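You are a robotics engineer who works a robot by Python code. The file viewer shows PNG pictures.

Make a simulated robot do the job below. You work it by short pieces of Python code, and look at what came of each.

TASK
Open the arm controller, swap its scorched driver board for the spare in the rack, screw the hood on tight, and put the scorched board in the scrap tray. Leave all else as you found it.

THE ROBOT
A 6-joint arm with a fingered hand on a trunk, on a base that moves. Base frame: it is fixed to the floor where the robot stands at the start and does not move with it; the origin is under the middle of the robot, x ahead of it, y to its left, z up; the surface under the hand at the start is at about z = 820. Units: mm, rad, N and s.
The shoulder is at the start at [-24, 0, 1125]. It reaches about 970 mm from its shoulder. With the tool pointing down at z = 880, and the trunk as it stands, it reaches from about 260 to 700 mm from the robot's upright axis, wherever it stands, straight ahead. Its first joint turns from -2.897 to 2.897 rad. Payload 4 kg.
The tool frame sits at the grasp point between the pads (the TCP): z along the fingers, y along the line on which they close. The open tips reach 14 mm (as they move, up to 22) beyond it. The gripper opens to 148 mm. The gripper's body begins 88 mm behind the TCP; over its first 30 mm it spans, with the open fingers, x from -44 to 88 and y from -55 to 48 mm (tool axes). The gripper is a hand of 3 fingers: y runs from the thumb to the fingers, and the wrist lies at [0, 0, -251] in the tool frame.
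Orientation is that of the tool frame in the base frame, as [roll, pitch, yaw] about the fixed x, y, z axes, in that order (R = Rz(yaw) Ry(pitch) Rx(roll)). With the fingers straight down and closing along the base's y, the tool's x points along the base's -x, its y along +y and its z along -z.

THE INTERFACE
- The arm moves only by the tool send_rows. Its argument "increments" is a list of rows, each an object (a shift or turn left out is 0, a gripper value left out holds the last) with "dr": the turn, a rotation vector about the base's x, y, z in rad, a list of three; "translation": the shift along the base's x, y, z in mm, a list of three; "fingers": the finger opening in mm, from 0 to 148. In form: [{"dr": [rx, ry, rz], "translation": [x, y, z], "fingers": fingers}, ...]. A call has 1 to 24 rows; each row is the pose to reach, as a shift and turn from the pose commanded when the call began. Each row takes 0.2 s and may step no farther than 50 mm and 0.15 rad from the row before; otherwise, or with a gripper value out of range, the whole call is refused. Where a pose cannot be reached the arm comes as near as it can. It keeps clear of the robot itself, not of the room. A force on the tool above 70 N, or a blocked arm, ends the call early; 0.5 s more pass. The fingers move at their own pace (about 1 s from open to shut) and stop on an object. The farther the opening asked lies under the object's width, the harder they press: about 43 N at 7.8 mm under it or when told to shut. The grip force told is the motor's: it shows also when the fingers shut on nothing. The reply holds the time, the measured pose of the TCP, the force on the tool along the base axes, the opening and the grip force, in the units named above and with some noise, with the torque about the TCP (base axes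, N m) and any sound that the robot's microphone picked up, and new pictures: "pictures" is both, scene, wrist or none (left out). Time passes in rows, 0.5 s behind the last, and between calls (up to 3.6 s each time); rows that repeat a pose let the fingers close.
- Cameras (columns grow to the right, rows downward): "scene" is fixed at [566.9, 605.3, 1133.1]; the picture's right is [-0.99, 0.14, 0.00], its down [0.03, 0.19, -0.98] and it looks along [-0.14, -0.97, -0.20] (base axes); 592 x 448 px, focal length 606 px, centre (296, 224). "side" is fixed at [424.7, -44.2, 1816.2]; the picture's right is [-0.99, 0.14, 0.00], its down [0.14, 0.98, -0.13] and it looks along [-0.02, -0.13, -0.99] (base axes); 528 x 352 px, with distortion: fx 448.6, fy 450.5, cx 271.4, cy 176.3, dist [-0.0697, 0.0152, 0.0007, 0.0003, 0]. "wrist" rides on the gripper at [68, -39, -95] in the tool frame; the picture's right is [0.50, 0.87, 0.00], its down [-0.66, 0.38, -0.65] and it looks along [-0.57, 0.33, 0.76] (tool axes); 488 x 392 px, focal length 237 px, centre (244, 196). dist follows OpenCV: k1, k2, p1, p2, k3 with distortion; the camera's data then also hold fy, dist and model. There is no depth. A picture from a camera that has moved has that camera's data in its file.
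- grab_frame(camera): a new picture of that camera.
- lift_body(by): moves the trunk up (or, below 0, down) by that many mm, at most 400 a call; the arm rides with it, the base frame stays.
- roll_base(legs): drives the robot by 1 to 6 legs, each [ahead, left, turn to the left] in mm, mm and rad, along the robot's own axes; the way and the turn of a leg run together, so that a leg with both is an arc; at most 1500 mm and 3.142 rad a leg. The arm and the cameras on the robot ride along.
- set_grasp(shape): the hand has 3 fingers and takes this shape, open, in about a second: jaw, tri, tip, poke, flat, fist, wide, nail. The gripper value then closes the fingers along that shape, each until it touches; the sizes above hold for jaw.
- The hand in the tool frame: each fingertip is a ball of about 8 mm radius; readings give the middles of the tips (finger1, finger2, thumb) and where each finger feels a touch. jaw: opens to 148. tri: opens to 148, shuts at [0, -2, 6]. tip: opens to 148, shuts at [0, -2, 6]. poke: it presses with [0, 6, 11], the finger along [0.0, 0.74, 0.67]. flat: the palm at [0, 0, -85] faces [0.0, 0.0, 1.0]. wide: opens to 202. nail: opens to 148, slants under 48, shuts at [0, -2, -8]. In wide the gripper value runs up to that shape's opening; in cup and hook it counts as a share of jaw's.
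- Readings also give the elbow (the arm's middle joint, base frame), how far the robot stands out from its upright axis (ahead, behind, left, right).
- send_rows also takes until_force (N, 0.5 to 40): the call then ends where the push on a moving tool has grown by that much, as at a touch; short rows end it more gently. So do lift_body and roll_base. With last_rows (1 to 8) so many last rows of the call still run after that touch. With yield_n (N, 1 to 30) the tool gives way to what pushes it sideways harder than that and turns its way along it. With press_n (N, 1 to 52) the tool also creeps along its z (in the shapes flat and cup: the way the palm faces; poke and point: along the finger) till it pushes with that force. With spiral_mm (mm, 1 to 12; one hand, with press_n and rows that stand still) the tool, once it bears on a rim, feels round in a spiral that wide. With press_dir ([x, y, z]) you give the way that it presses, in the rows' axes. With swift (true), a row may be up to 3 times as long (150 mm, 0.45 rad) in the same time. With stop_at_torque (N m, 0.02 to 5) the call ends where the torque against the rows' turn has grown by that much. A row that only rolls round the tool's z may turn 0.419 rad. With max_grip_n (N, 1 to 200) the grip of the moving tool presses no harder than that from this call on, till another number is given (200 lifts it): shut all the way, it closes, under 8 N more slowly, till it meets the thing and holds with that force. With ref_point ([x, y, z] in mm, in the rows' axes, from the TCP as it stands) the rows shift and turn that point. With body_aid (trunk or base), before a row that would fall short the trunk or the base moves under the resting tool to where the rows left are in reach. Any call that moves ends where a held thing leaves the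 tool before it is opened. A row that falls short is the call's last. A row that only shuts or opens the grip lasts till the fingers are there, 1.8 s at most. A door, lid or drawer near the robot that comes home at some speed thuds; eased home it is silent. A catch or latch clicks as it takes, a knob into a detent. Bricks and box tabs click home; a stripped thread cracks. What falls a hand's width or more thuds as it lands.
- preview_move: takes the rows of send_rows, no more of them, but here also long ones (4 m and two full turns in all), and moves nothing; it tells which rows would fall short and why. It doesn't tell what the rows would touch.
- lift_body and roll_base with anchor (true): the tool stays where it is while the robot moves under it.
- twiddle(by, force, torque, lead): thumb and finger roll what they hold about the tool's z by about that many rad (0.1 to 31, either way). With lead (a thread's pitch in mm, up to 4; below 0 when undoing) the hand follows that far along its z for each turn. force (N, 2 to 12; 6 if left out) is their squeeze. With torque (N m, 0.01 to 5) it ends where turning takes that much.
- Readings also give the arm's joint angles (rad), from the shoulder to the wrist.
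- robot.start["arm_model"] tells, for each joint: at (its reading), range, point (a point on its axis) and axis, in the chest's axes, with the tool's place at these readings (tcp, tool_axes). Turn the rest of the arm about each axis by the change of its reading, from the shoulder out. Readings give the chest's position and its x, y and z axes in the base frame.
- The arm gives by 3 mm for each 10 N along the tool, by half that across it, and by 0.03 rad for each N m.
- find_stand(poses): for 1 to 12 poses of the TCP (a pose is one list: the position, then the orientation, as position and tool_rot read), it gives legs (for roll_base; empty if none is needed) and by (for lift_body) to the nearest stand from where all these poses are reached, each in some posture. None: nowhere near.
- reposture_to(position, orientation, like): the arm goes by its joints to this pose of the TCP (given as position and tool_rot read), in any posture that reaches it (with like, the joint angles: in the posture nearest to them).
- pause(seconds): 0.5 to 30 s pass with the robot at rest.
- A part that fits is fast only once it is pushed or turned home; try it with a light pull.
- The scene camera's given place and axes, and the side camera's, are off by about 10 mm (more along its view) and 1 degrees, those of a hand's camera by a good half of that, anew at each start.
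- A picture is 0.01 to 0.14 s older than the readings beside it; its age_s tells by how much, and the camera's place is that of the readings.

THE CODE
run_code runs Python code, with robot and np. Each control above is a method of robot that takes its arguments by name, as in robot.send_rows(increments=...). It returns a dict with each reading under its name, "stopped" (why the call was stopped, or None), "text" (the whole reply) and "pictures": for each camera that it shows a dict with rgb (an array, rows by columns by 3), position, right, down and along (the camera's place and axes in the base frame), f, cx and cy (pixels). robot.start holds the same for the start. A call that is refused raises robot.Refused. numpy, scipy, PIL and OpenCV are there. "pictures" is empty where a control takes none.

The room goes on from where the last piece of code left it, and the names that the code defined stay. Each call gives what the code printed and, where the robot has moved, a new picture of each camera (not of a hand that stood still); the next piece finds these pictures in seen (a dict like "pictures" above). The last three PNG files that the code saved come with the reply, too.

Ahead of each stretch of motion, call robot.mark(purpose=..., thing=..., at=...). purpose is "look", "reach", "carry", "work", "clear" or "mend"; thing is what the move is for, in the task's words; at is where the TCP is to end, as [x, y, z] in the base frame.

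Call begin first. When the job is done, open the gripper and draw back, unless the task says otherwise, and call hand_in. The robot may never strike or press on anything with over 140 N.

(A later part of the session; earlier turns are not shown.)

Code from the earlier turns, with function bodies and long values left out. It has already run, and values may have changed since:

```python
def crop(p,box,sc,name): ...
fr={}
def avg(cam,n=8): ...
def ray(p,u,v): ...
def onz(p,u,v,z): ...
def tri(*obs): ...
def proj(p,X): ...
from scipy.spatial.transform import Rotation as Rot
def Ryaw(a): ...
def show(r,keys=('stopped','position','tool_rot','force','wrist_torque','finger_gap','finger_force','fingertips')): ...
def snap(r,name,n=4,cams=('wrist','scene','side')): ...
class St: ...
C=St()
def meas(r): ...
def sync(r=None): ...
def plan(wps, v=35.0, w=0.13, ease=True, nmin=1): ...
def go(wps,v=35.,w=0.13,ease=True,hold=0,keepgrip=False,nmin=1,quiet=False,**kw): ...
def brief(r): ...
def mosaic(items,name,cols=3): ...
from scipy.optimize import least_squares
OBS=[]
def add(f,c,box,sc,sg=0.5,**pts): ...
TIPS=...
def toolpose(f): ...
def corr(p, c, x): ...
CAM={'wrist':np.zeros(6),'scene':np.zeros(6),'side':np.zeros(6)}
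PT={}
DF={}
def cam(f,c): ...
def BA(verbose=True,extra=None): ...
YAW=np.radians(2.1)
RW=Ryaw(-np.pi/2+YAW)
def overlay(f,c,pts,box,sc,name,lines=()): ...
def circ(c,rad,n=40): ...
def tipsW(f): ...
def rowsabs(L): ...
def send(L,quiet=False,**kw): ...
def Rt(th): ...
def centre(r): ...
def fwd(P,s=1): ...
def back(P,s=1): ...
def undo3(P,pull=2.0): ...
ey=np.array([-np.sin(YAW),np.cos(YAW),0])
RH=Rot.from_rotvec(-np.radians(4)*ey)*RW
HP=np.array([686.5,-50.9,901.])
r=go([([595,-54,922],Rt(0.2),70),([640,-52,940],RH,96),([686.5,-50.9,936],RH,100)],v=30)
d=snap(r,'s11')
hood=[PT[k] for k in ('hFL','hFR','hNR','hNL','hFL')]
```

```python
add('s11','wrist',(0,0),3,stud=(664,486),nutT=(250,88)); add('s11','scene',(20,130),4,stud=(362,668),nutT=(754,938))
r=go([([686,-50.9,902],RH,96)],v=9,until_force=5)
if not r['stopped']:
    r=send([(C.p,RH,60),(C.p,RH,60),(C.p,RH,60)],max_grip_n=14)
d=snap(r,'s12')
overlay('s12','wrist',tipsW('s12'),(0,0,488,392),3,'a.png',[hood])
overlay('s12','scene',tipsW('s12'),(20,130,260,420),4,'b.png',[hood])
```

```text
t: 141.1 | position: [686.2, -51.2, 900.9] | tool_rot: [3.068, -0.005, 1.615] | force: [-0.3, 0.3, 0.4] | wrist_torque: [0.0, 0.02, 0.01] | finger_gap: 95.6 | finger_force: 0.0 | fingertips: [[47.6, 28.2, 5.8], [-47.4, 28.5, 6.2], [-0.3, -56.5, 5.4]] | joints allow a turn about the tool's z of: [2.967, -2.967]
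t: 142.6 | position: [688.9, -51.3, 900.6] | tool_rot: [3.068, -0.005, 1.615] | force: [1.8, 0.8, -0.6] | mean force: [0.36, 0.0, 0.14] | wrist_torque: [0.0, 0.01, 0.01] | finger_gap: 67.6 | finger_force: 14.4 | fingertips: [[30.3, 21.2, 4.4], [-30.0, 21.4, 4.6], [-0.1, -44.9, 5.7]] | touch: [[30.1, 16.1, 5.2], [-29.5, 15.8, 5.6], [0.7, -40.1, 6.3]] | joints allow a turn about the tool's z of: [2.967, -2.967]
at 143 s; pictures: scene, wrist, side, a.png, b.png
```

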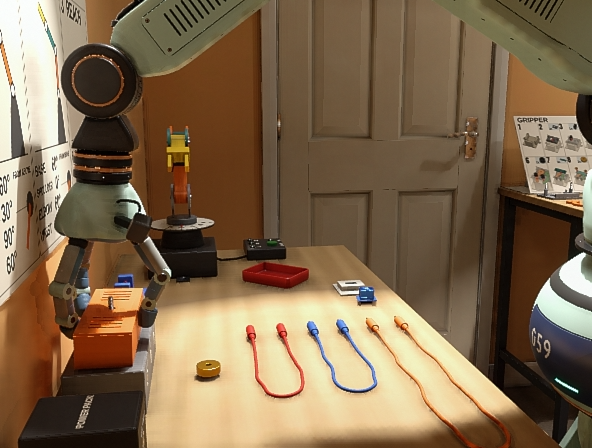

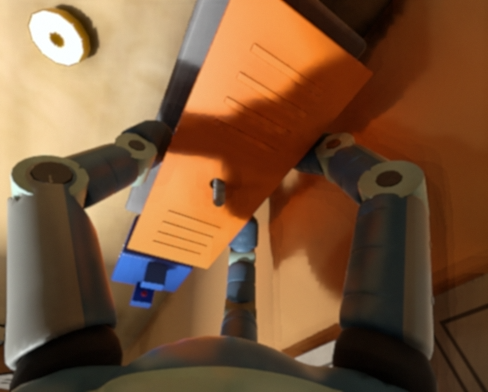

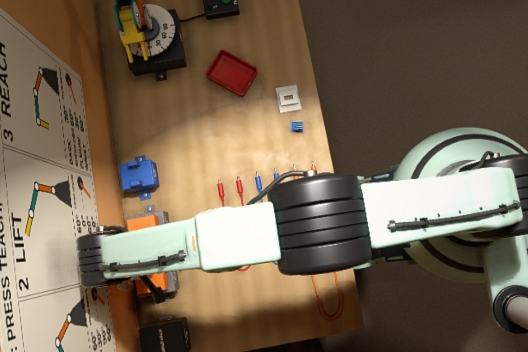

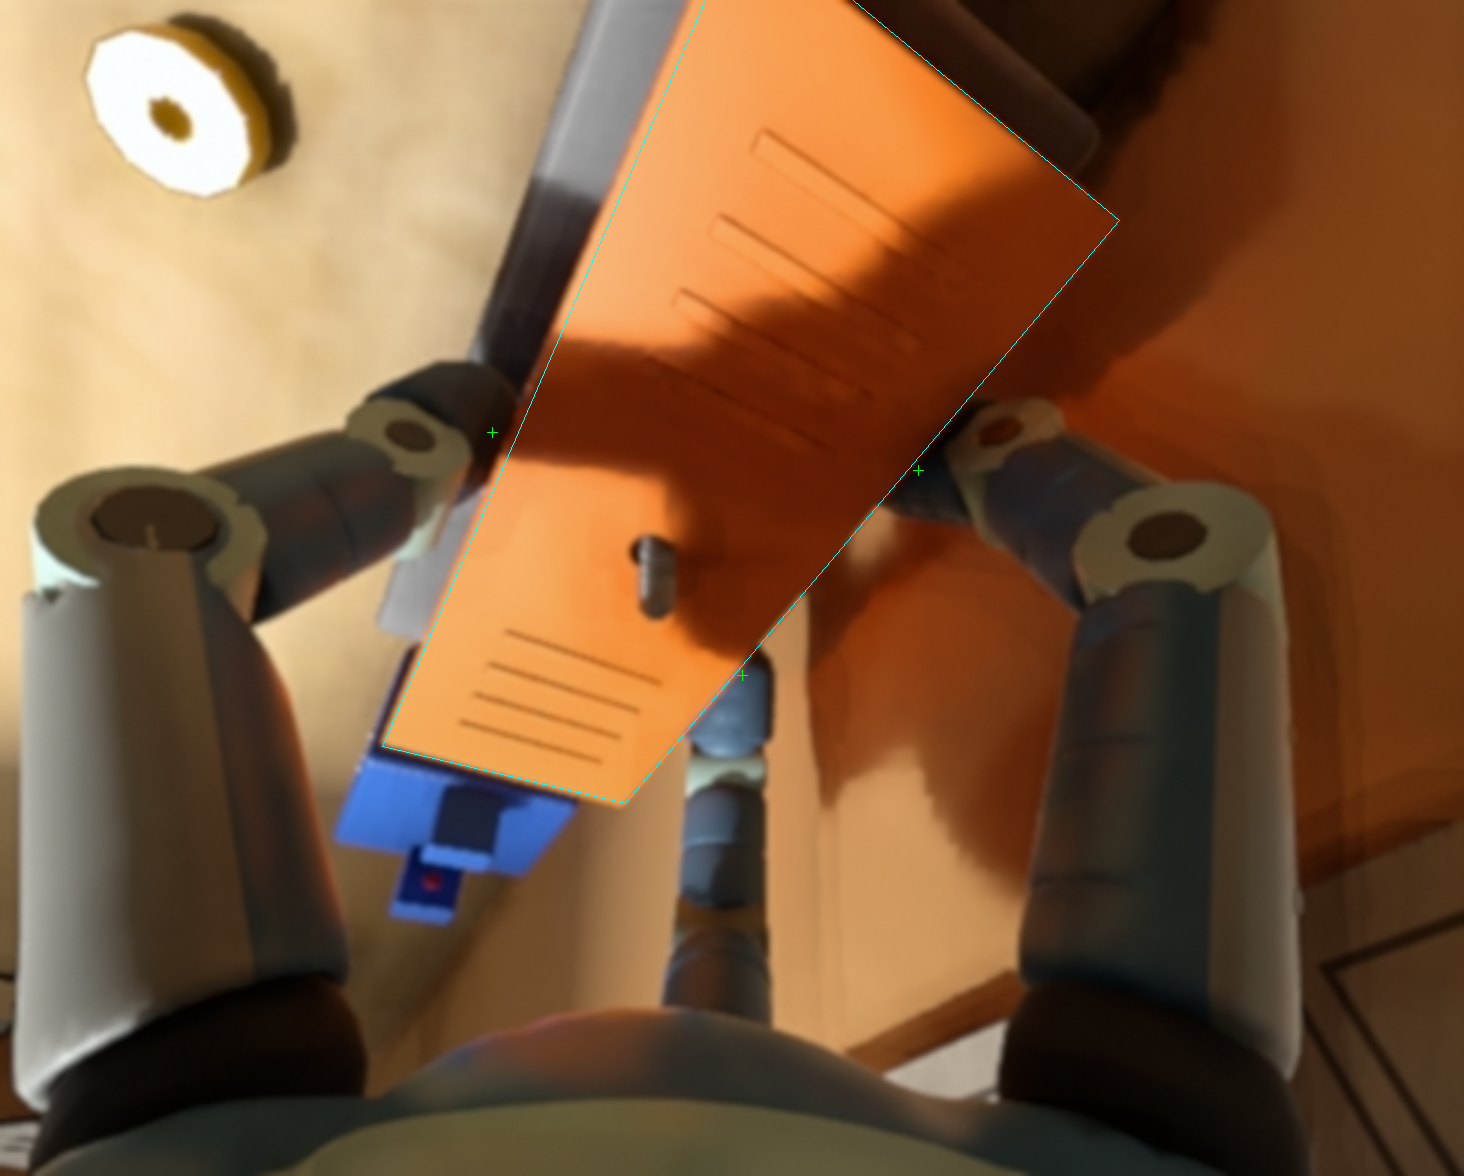

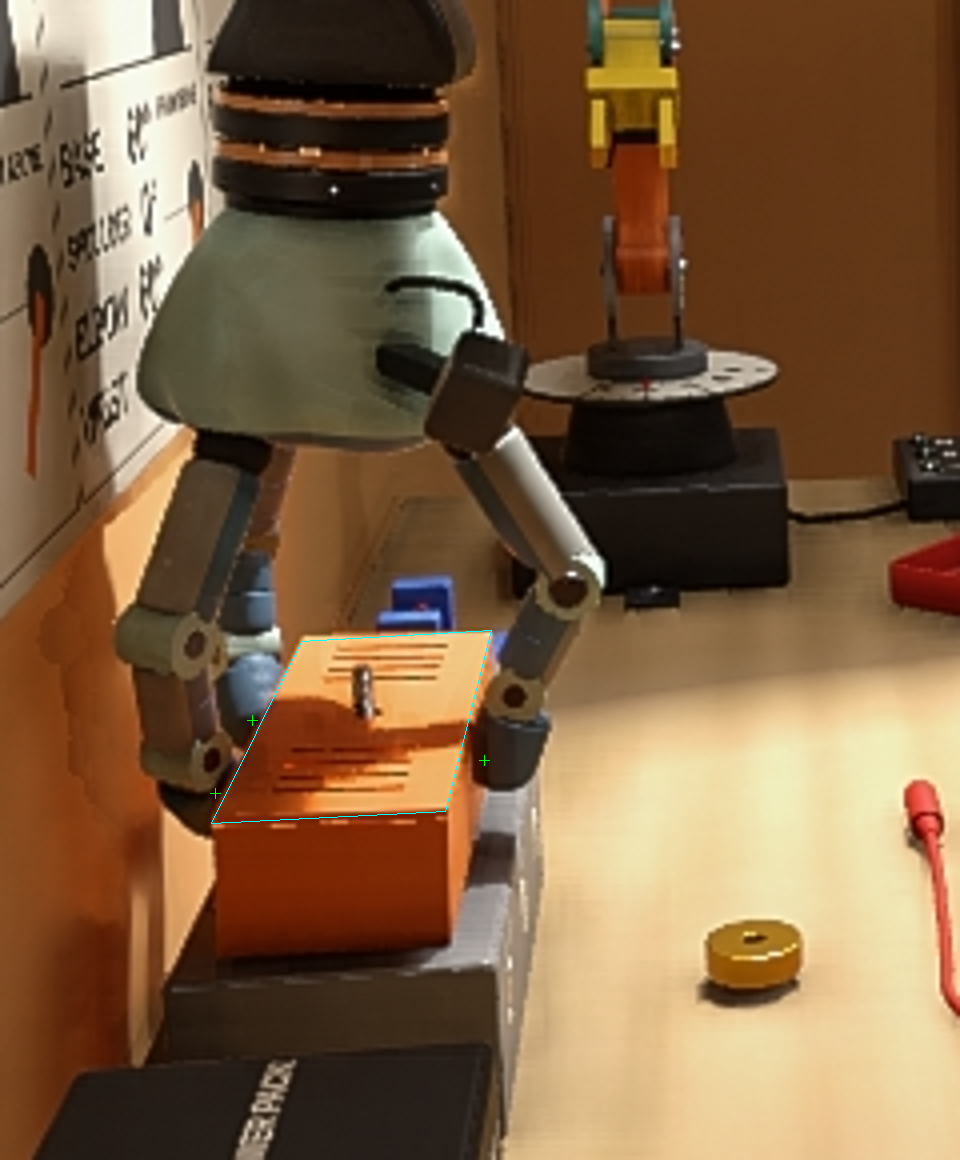

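```python
robot.mark(purpose='carry',thing='hood',at=[590,-275,853])
HG=(C.p.copy(),C.R)
r=go([([686.6,-50.9,910],None,None),([686.6,-50.9,968],None,None)],v=6,ease=False,until_force=7)
d=snap(r,'s13')
crop(d['wrist'],(0,0,488,392),3,'a.png')
crop(d['scene'],(40,220,200,400),7,'b.png')
```

```text
t: 145.6 | position: [686.0, -51.7, 966.6] | tool_rot: [3.068, -0.005, 1.615] | force: [-0.2, 0.5, -0.8] | wrist_torque: [-0.02, 0.03, -0.02] | finger_gap: 67.6 | finger_force: 13.2 | fingertips: [[28.8, 19.4, 5.3], [-30.6, 19.2, 4.5], [0.5, -47.3, 6.2]] | touch: [[30.1, 13.3, 4.3], [-31.1, 13.8, 5.0], [-0.1, -42.0, 6.0]] | joints allow a turn about the tool's z of: [2.967, -2.967]
at 146 s; pictures: scene, wrist, side, a.png, b.png
```

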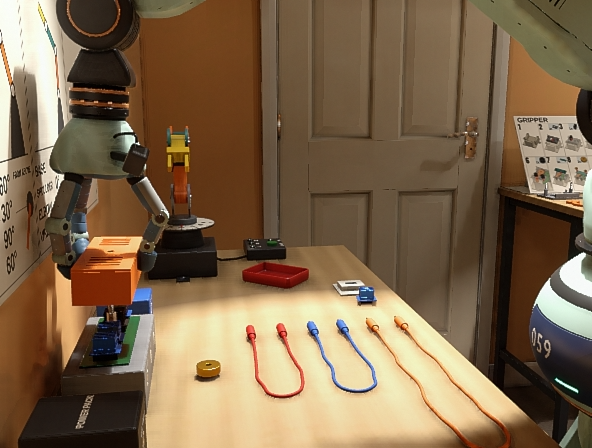

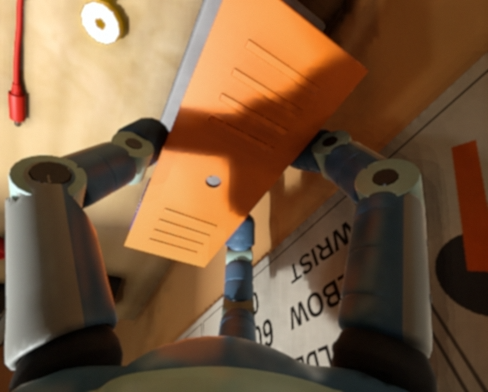

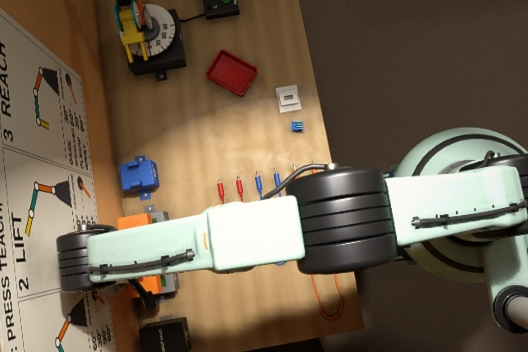

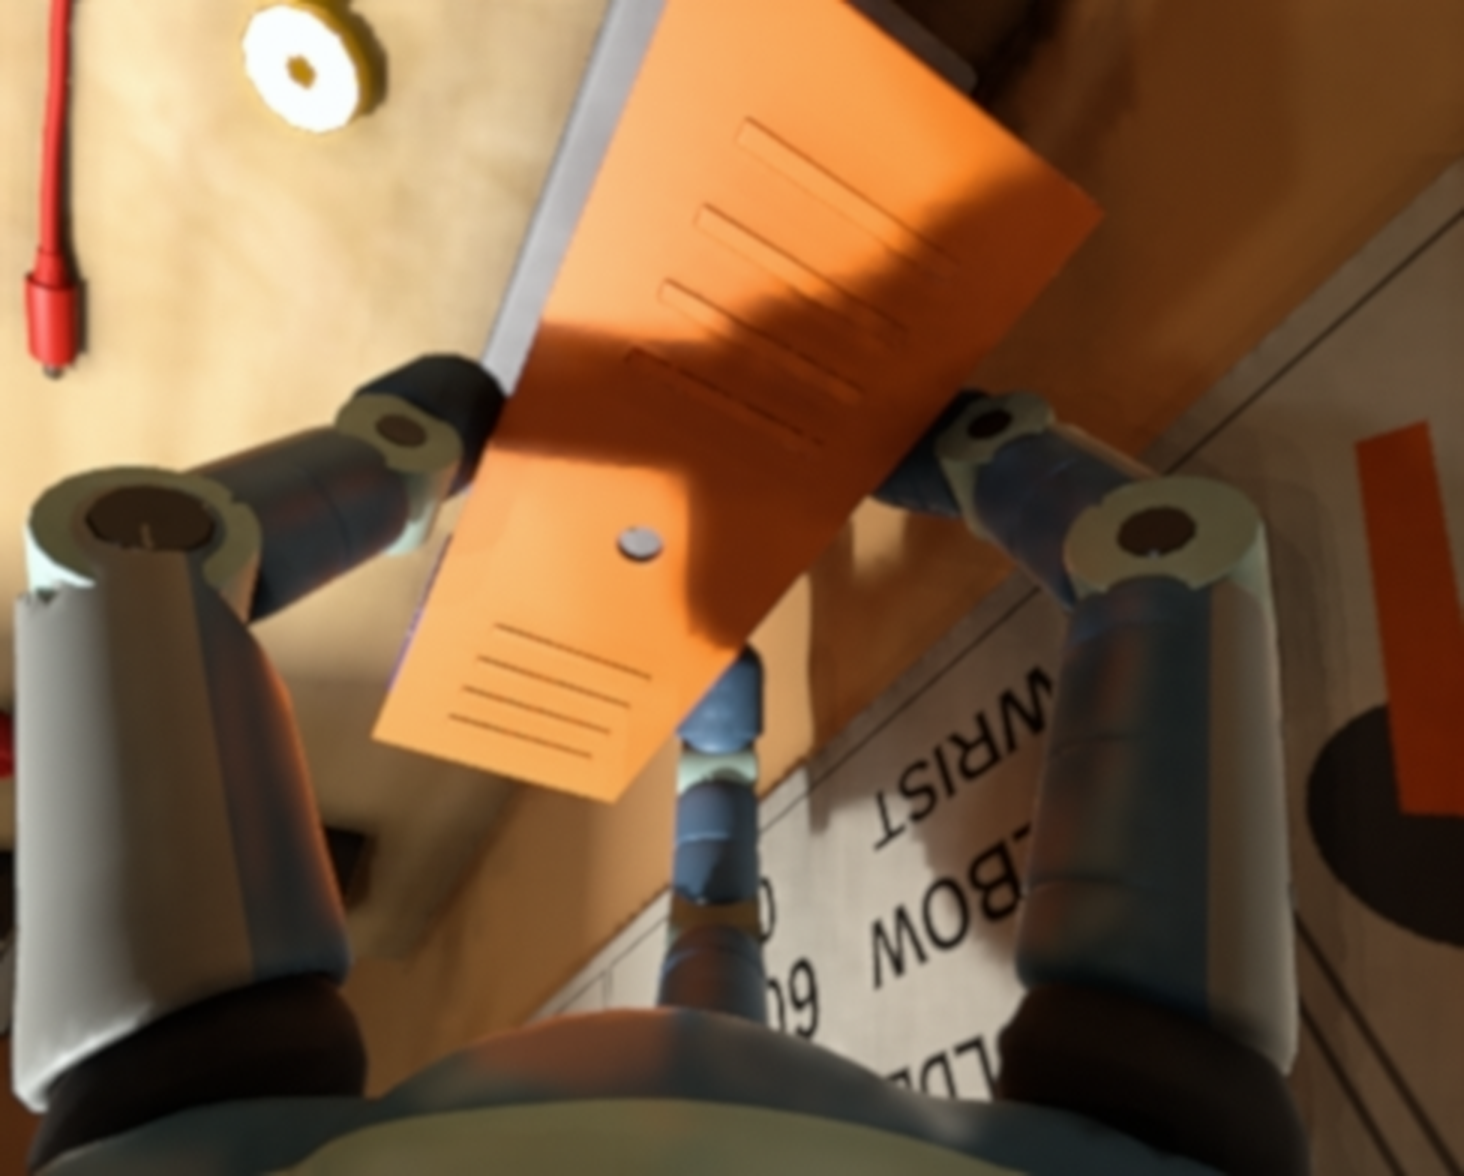

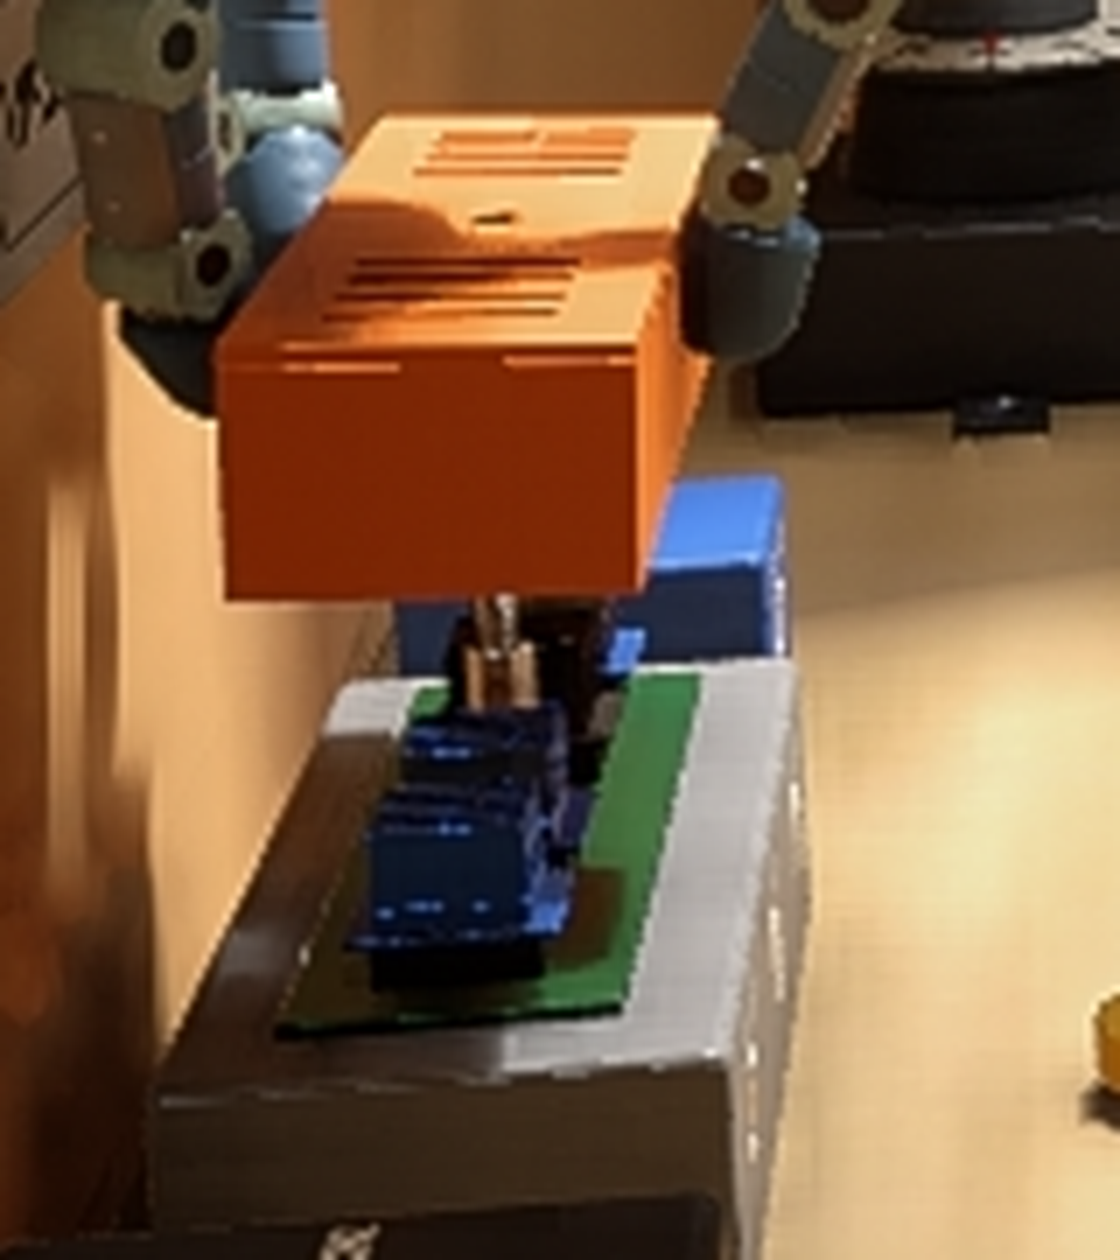

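```python
r=go([([668,-85,970],None,None),([625,-185,955],None,None),([594,-258,910],None,None),([590,-272,880],None,None),([590,-272,863],None,None)],v=32)
r=go([([590,-272,848],None,None)],v=2.5,ease=False,until_force=3)
d=snap(r,'s14')
crop(d['side'],(115,195,195,310),10,'a.png')
crop(d['scene'],(55,280,165,400),10,'b.png')
crop(d['wrist'],(0,0,488,392),3,'c.png')
```

```text
t: 148.4 | position: [589.8, -272.1, 861.1] | tool_rot: [3.07, 0.002, 1.615] | force: [0.0, 0.2, -0.4] | wrist_torque: [0.0, 0.01, 0.01] | finger_gap: 67.5 | finger_force: 13.5 | fingertips: [[28.8, 19.4, 5.3], [-30.6, 19.2, 4.5], [0.5, -47.3, 6.2]] | touch: [[29.5, 13.6, 5.3], [-30.9, 14.4, 4.9], [0.0, -42.1, 6.6]] | joints allow a turn about the tool's z of: [3.491, -2.443]
t: 150.2 | position: [590.1, -271.4, 851.4] | tool_rot: [3.071, 0.002, 1.615] | force: [0.7, 0.0, 1.3] | wrist_torque: [0.01, 0.04, 0.03] | finger_gap: 67.5 | finger_force: 14.0 | fingertips: [[28.8, 19.4, 5.3], [-30.6, 19.2, 4.5], [0.5, -47.3, 6.2]] | touch: [[29.5, 13.8, 4.5], [-31.6, 14.2, 5.3], [-0.2, -41.9, 6.4]] | joints allow a turn about the tool's z of: [3.491, -2.443] | stopped in row 6: the force on the tool changed by as much as was asked; the commanded pose now lies on the row's line, as far along as the tool got
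at 150 s; pictures: scene, wrist, side, a.png, b.png, c.png
```

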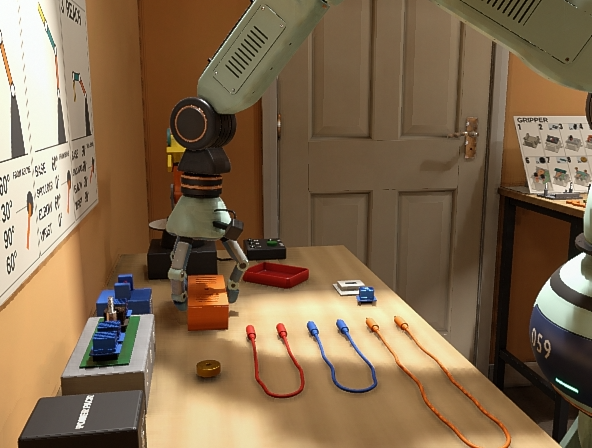

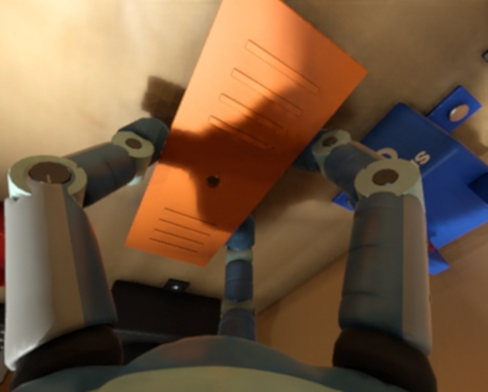

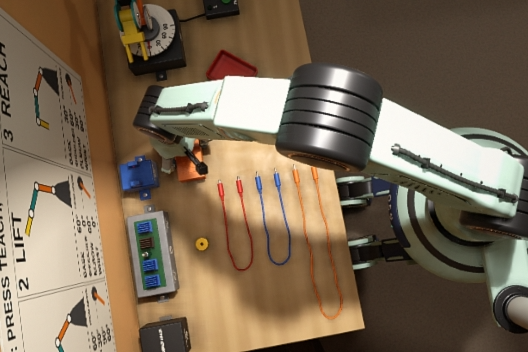

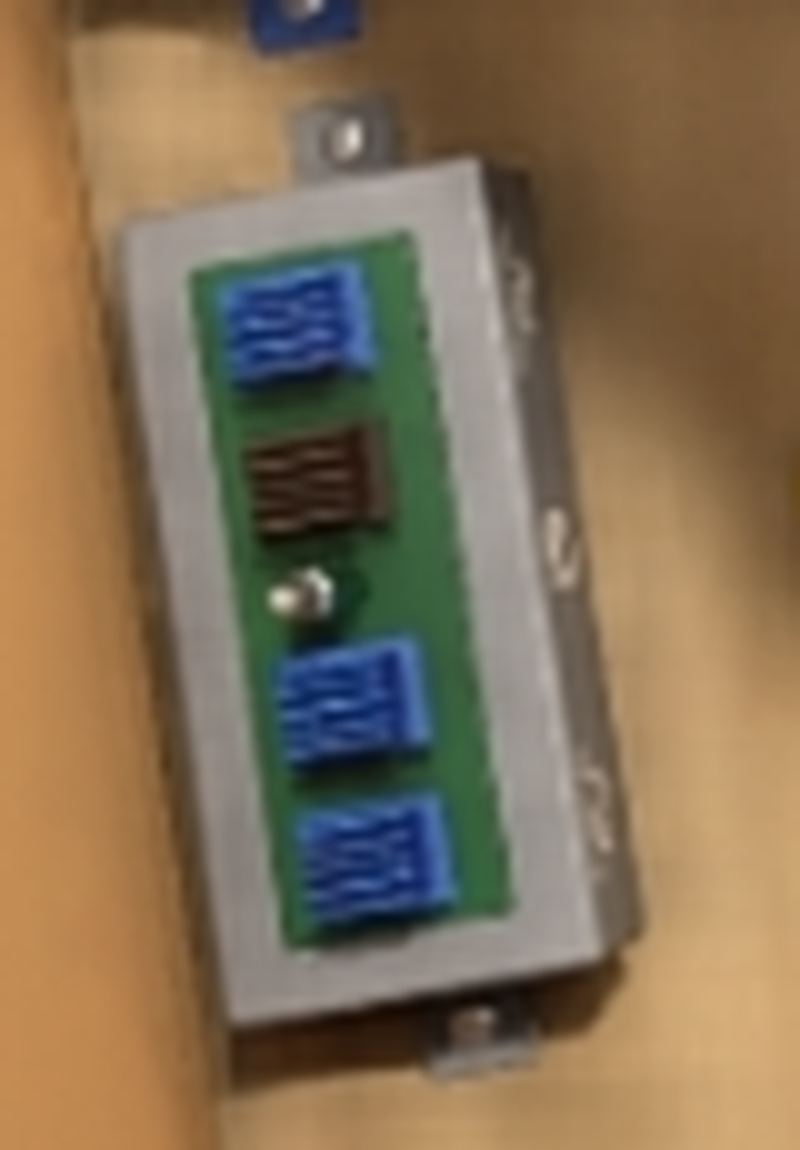

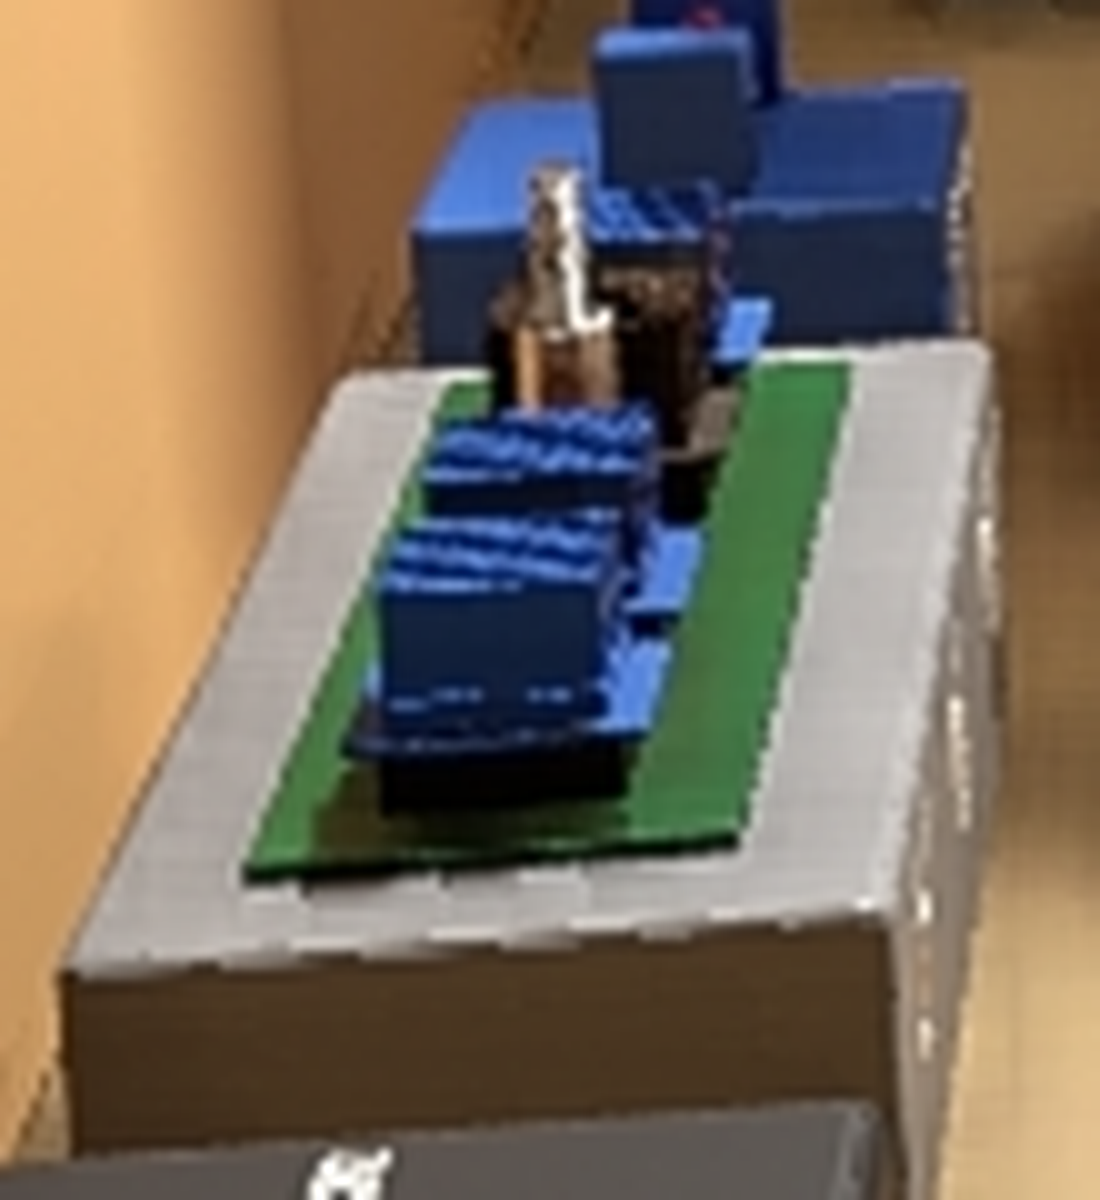

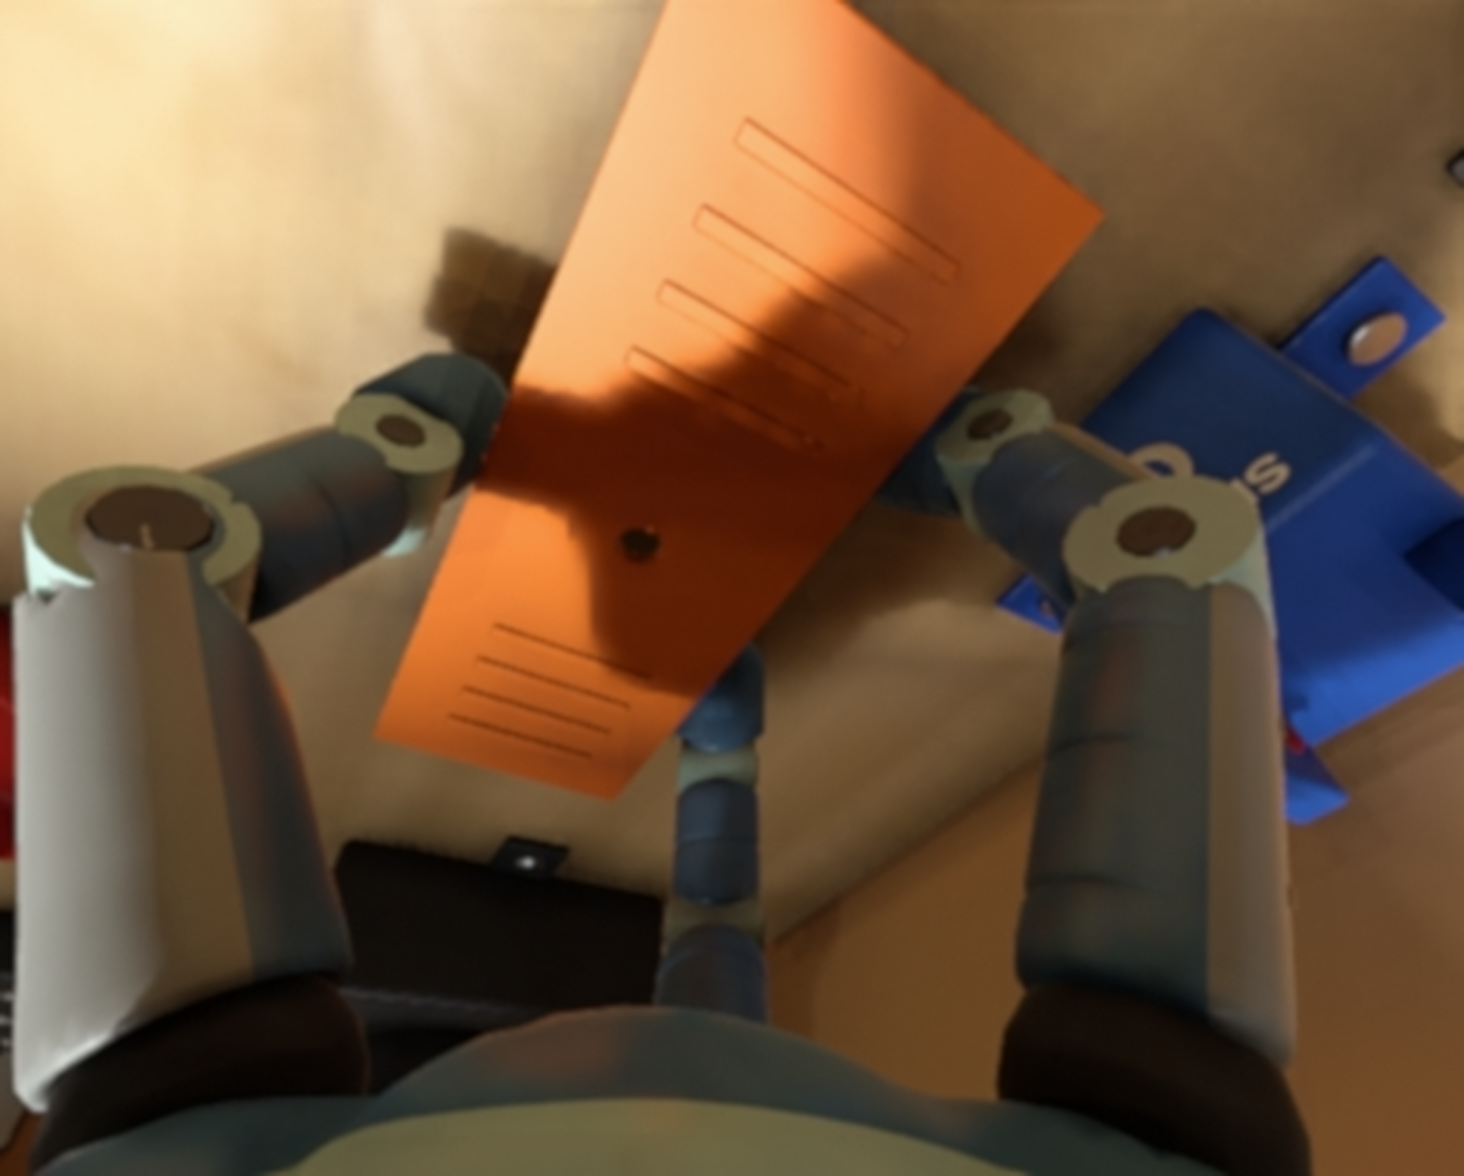

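```python
HOODSET=(np.array([590.,-272,852]),RH)
print(onz(cam('s14','side'),115+302/10,195+487/10,897))
robot.mark(purpose='clear',thing='hood',at=[590,-272,900])
r=robot.set_grasp(shape='jaw'); C.r=r; brief(r); C.g=148
robot.mark(purpose='reach',thing='scorched driver board',at=[686,-74,897])
r=go([([590,-270,890],RH,135),([600,-235,930],RH,100),([650,-120,950],RW,56),([668,-76,945],RW,50)],v=32)
d=snap(r,'s15')
crop(d['wrist'],(150,40,370,260),6,'a.png')
crop(d['scene'],(40,170,220,400),5,'b.png')
```

```text
[675.9473 -73.1291 897.    ]
t: 151.1 | position: [590.1, -271.4, 851.3] | tool_rot: [3.07, 0.002, 1.615] | force: [0.2, 0.7, 0.1] | wrist_torque: [0.02, 0.03, 0.0] | finger_gap: 140.1 | finger_force: 0.0 | fingertips: [[69.1, 39.6, 6.2], [-70.0, 39.8, 7.1], [-0.6, -80.9, 5.9]]
t: 153.8 | position: [666.9, -77.6, 944.1] | tool_rot: [3.141, -0.003, 1.603] | force: [-0.2, -0.1, 0.2] | wrist_torque: [0.02, 0.02, -0.03] | finger_gap: 47.8 | finger_force: 0.1 | fingertips: [[23.5, 13.4, 3.8], [-24.3, 13.2, 4.0], [-0.4, -30.5, 5.2]] | joints allow a turn about the tool's z of: [2.967, -2.793]
at 154 s; pictures: scene, wrist, side, a.png, b.png
```

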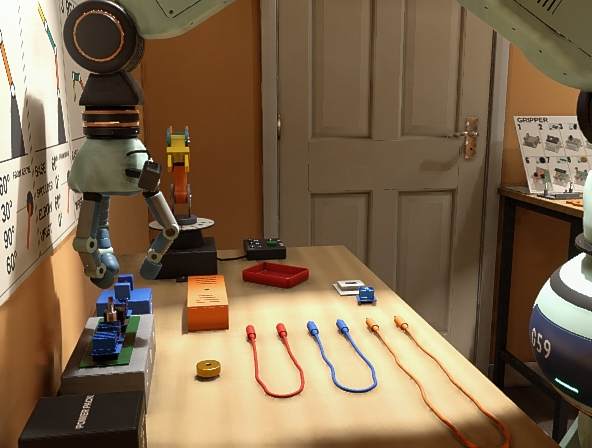

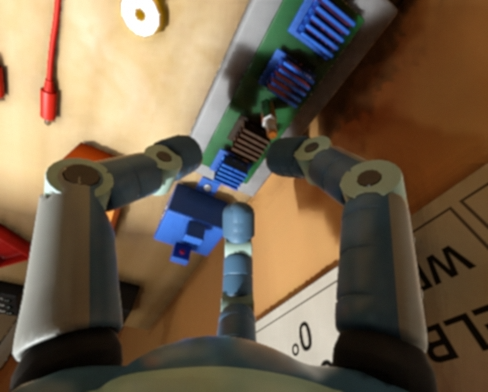

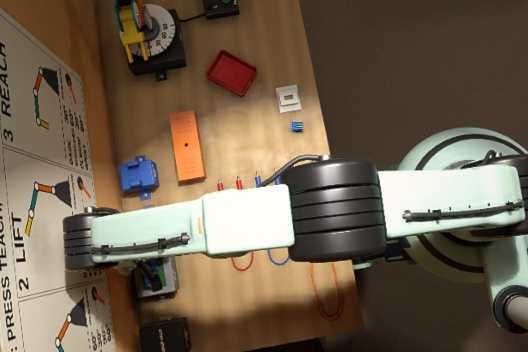

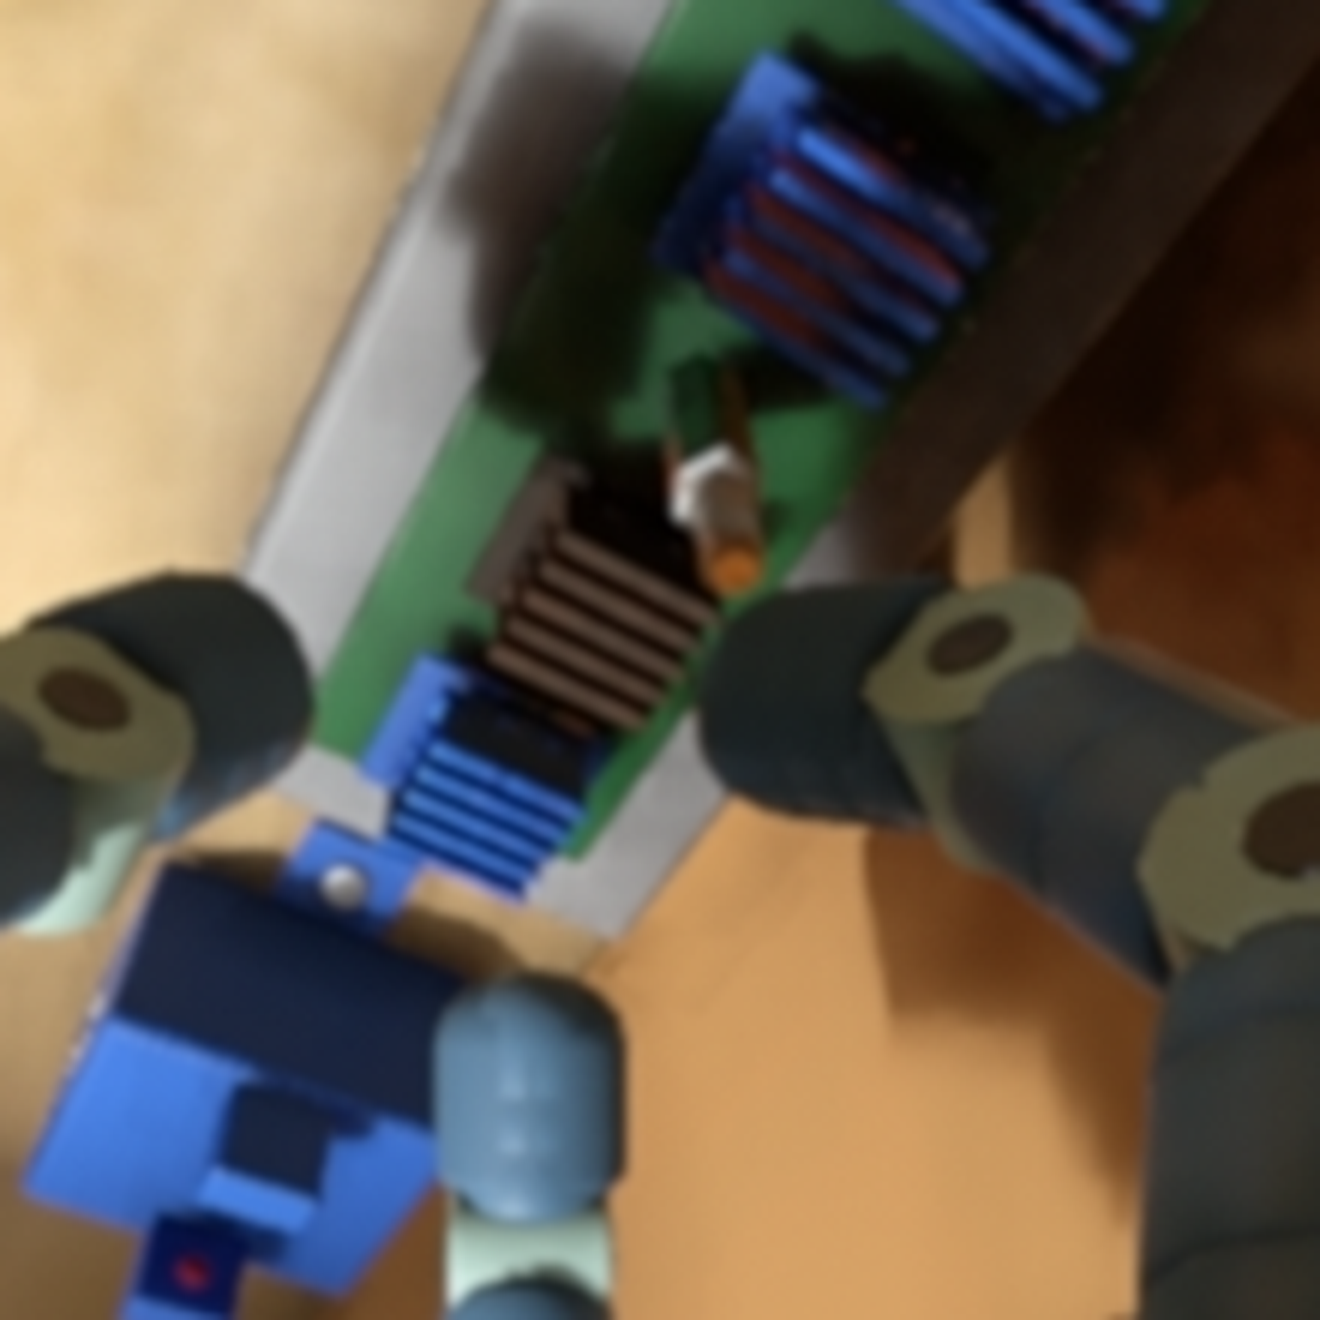

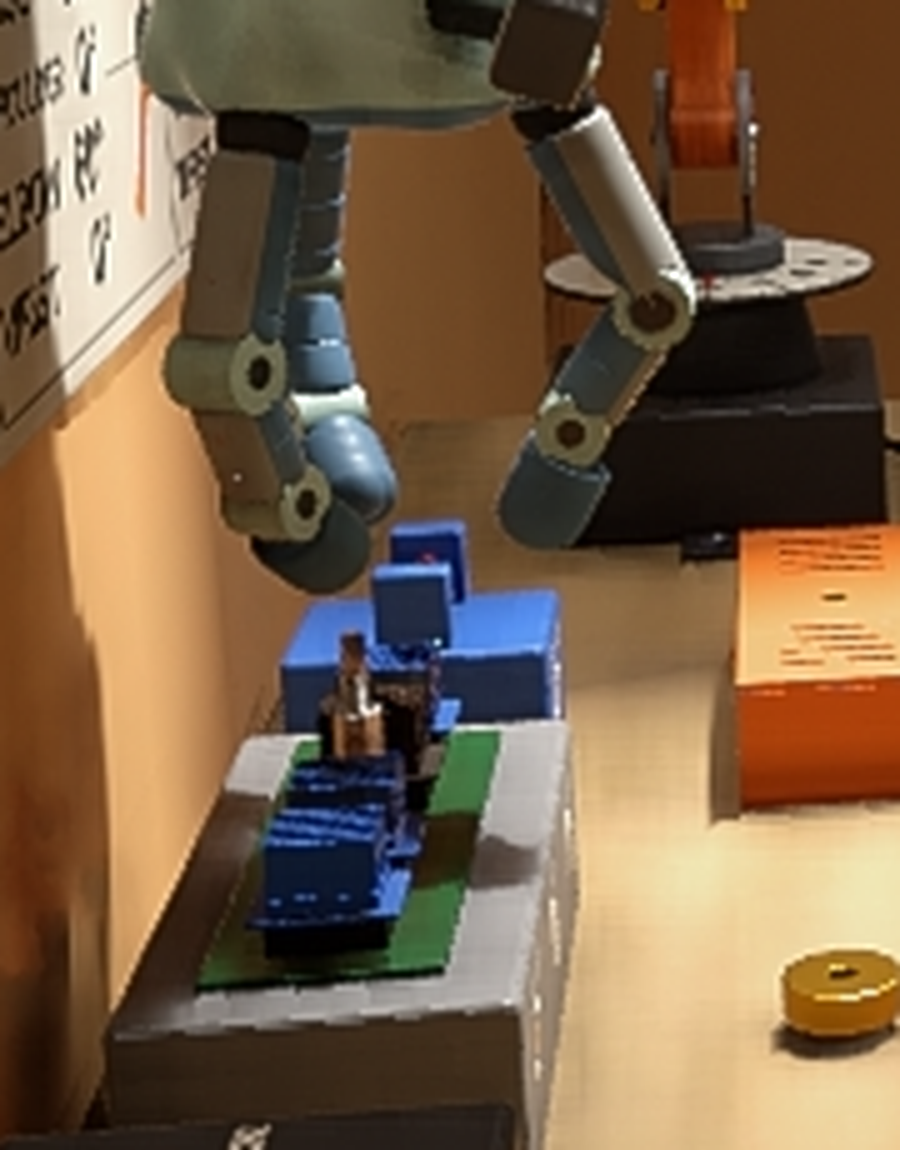

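```python
add('s15','wrist',(150,40),6,stud=(733,570),gFL=(577,860),scF=(343,885))
OBS[:]=[o for o in OBS if not(o[0]=='s15' and o[2]=='scF')]
add('s15','wrist',(150,40),6,scB=(343,885))
add('s14','scene',(55,280),10,gNL=(243,868),gNR=(742,833),gFR=(852,362),gFL=(445,382))
add('s14','side',(115,195),10,gFL=(188,268),gFR=(412,230),gNR=(515,912),gNL=(285,950))
add('s14','wrist',(0,0),3,scB=(1378,339))
add('s12','wrist',(0,0),3,nutT=(170,119)); add('s13','wrist',(0,0),3,nutT=(301,71)); add('s15','wrist',(0,0),1,nutT=(139.7,15.5))
add('s12','wrist',(0,0),3,stud=(655,604))
# the position readings are noisier than first assumed
import inspect
def BA2(verbose=True):
    names=sorted({o[2] for o in OBS}); names=[n for n in names if sum(o[2]==n for o in OBS)>1]
    wf=sorted({o[0] for o in OBS if o[1]=='wrist'})
    for n in names:
        if n not in PT: PT[n]=tri(*[(cam(o[0],o[1]),o[3],o[4]) for o in OBS if o[2]==n])[0]
    x0=np.r_[CAM['wrist'],CAM['scene'],CAM['side'],np.concatenate([PT[n] for n in names]),np.concatenate([DF.get(f,np.zeros(6)) for f in wf])]
    def res(x):
        CAM['wrist'],CAM['scene'],CAM['side']=x[:6],x[6:12],x[12:18]
        for i,n in enumerate(names): PT[n]=x[18+3*i:21+3*i]
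        k=18+3*len(names)
        for i,f in enumerate(wf): DF[f]=x[k+6*i:k+6*i+6]
        R=[];cc={}
        def gc(f,c):
            key=(f if c=='wrist' else 0,c)
            if key not in cc: cc[key]=cam(f,c)
            return cc[key]
        for f,c,n,u,v,sg in OBS:
            if n in names: R+=list((proj(gc(f,c),PT[n])-[u,v])/sg)
        for f,c,i,u,v,sg in TIPS:
            p,Rr=toolpose(f); t=np.array(fr[f]['r']['fingertips'][i]); t[:2]*=1+3.0/np.linalg.norm(t[:2])
            R+=list((proj(gc(f,c),p+Rr.apply(t))-[u,v])/sg)
        R+=list(CAM['wrist']/[4,4,6,.008,.008,.008])+list(CAM['scene']/[7,7,12,.014,.014,.014])+list(CAM['side']/[7,7,12,.014,.014,.014])
        for f in wf: R+=list(DF[f]/[.7,.7,.7,.002,.002,.002])
        return np.array(R)
    so=least_squares(res,x0,x_scale='jac',loss='soft_l1',f_scale=2); R=res(so.x)
    sd=np.sqrt(np.diag(np.linalg.inv(so.jac.T@so.jac)))
    print('rms',np.sqrt(np.mean(R**2)));print(CAM)
    if verbose:
        for i,n in enumerate(names): print(n,PT[n].round(1),sd[18+3*i:21+3*i].round(1))
    k=0
    for o in [o for o in OBS if o[2] in names]+TIPS:
        if np.abs(R[k:k+2]).max()>2: print('big',o[:3],(R[k:k+2]*o[5]).round(1))
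        k+=2
BA2(); print({f:DF[f][:3].round(1) for f in DF})
# model of the inside
MO=[]
def madd(f,c,box,sc,L):
    for key,(x,y) in L: MO.append((f,c,key,box[0]+x/sc,box[1]+y/sc))
madd('s15','wrist',(150,40),6,[(('hs',1,-1,1),(563,528)),(('hs',1,1,1),(718,610)),(('hs',1,1,-1),(632,733)),(('hs',1,-1,-1),(485,655)),(('pcb',1,-1,1),(555,457)),(('pcb',1,-1,-1),(467,585)),
(('hs',0,-1,1),(436,741)),(('hs',0,1,1),(586,810)),(('hs',0,1,-1),(521,900)),(('pcb',0,-1,1),(428,654)),(('pcb',0,-1,-1),(358,770)),
(('hs',2,-1,1),(808,126)),(('hs',2,1,1),(990,251)),(('hs',2,1,-1),(875,411)),(('hs',2,-1,-1),(703,288)),(('pcb',2,-1,1),(768,52)),(('pcb',2,-1,-1),(653,255)),(('stud',0,0,0),(733,570))])
madd('s14','scene',(55,280),10,[(('hs',3,1,1),(378,590)),(('hs',3,-1,1),(603,578)),(('pcb',3,1,1),(340,746)),(('pcb',3,-1,1),(640,728)),(('sock',3,1,1),(382,817)),(('sock',3,-1,1),(628,798)),(('stud',0,0,0),(555,168)),
(('g',0,1,1),(243,868)),(('g',0,-1,1),(742,833)),(('g',0,-1,-1),(852,362)),(('g',0,1,-1),(445,382)),(('hs',2,1,1),(425,478)),(('hs',2,-1,1),(640,468)),(('pcb',2,-1,1),(680,612)),(('pcb',2,-1,-1),(703,530)),(('pcb',1,-1,1),(722,450)),(('pcb',1,-1,-1),(740,388)),(('pcb',0,-1,-1),(772,298))])
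madd('s14','side',(115,195),10,[(('g',0,1,-1),(188,268)),(('g',0,-1,-1),(412,230)),(('g',0,-1,1),(515,912)),(('g',0,1,1),(285,950))])
keys='cx cy yaw a b L W zt PL PW zp SL SW zg GL GW zs'.split()
def mpt(m,key):
    t,i,sx,sy=key; yo=[-m['b'],-m['a'],m['a'],m['b']][i]
    q={'hs':(sx*m['L']/2,yo+sy*m['W']/2,m['zt']),'pcb':(sx*m['PL']/2,yo+sy*m['PW']/2,m['zp']),'sock':(sx*m['SL']/2,yo+sy*m['SW']/2,m['zg']),'g':(sx*m['GL']/2,sy*m['GW']/2,m['zg']),'stud':(0,0,m['zs'])}[t]
    return Rot.from_euler('z',m['yaw']).apply(q)+[m['cx'],m['cy'],0]
def mres(x):
    m=dict(zip(keys,x)); return np.concatenate([proj(cam(f,c),mpt(m,k))-[u,v] for f,c,k,u,v in MO])
so=least_squares(mres,[675.5,-51.5,.037,22,55,22,20,897,29,22,880,24,14,871.5,48,140,921],loss='soft_l1')
M=dict(zip(keys,so.x)); print({k:round(v,3) for k,v in M.items()}, np.sqrt(np.mean(so.fun**2)))
```

```text
rms 0.5400731595499167
{'wrist': array([ 3.6891,  4.0019, -8.2657,  0.0022, -0.0007, -0.0008]), 'scene': array([ 9.5994,  8.4058,  1.2853,  0.0075, -0.0117, -0.0002]), 'side': array([ 2.8116, -2.4163,  5.4357,  0.0084, -0.0003, -0.005 ])}
bFR [ 657.3 -124.8  868.5] [4.6 1.2 4.1]
bNR [645.4  22.6 870.5] [0.8 0.9 1.1]
gFL [ 702.3 -120.7  872.8] [0.8 1.1 1.3]
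gFR [ 654.6 -122.5  872.6] [0.8 1.3 1.2]
gNL [696.9  20.5 872.4] [1.  1.4 1.2]
gNR [648.9  19.2 872.6] [0.9 1.3 1.2]
hFL [ 706.  -123.4  907.8] [0.8 0.9 1. ]
hFR [ 650.2 -125.6  908. ] [0.6 0.8 1. ]
hNL [699.8  24.9 906.8] [0.9 0.9 1.1]
hNR [644.6  23.3 906.3] [0.8 0.9 1. ]
j1 [ 637.1 -107.6  850.5] [4.2 1.3 4.3]
j2 [634.1 -52.7 851.2] [4.3 2.  4.4]
j3 [632.7   2.  850.8] [4.4 2.8 4.5]
jb [ 651.7 -221.2  850.5] [4.5 1.1 4.4]
jp [622.  125.2 850.3] [4.5 4.9 4.7]
nut [675.6 -51.  919.7] [0.7 0.9 1. ]
nutT [571.8 -57.3 833.1] [0.7 0.9 1.1]
p1 [ 516.9 -168.3  826.1] [0.6 0.8 1. ]
p2 [ 475.  -170.3  826.7] [0.6 0.8 1. ]
p3 [ 432.1 -171.8  826.7] [0.7 0.8 1.1]
p4 [ 389.8 -173.6  826.8] [0.7 0.9 1.2]
scB [ 685.3 -180.8  826.1] [0.9 0.8 1.2]
scB2 [ 689.9 -261.3  822.5] [2.  1.1 2.7]
scF [ 679.1 -147.9  824.2] [1.6 0.9 2.1]
scN [674.   46.3 816.9] [10.7  3.  38.8]
stud [676.  -51.9 920.4] [0.8 1.  1.1]
w0 [ 739.1 -117.   996.1] [0.9 1.  1. ]
wc [723.5 182.3 972.1] [6.3 5.9 3.1]
wd [ 739.3 -127.2 1000.6] [1.  1.1 1. ]
wd2 [ 739.4 -127.2 1022.8] [1.  1.1 1. ]
wo [ 741.3 -166.3  996.3] [0.9 1.  1. ]
wo1 [733.6  27.4 995. ] [1.1 1.6 1.3]
big ('s2', 'wrist', 2) [-6.7  0.4]
{'s0': array([-0.1, -0.5, -0.1]), 's1': array([0.2, 0.3, 0.1]), 's2': array([ 0.2, -0.6, -0.9]), 's3': array([-0.1,  0.2,  0.5]), 's11': array([-0.5,  0.3,  0.7]), 's12': array([ 0.4,  0.9, -0.4]), 's13': array([-0.2,  0. , -0.1]), 's14': array([-0.4, -0.5,  0.2]), 's15': array([ 0.6, -0. , -0.2])}
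{'cx': np.float64(675.667), 'cy': np.float64(-51.421), 'yaw': np.float64(0.036), 'a': np.float64(23.159), 'b': np.float64(54.849), 'L': np.float64(21.752), 'W': np.float64(17.923), 'zt': np.float64(897.737), 'PL': np.float64(28.726), 'PW': np.float64(21.467), 'zp': np.float64(882.428), 'SL': np.float64(24.063), 'SW': np.float64(11.875), 'zg': np.float64(872.495), 'GL': np.float64(48.058), 'GW': np.float64(141.871), 'zs': np.float64(921.321)} 0.5392801337810484
at 154 s; pictures: none, as the robot has not moved
```

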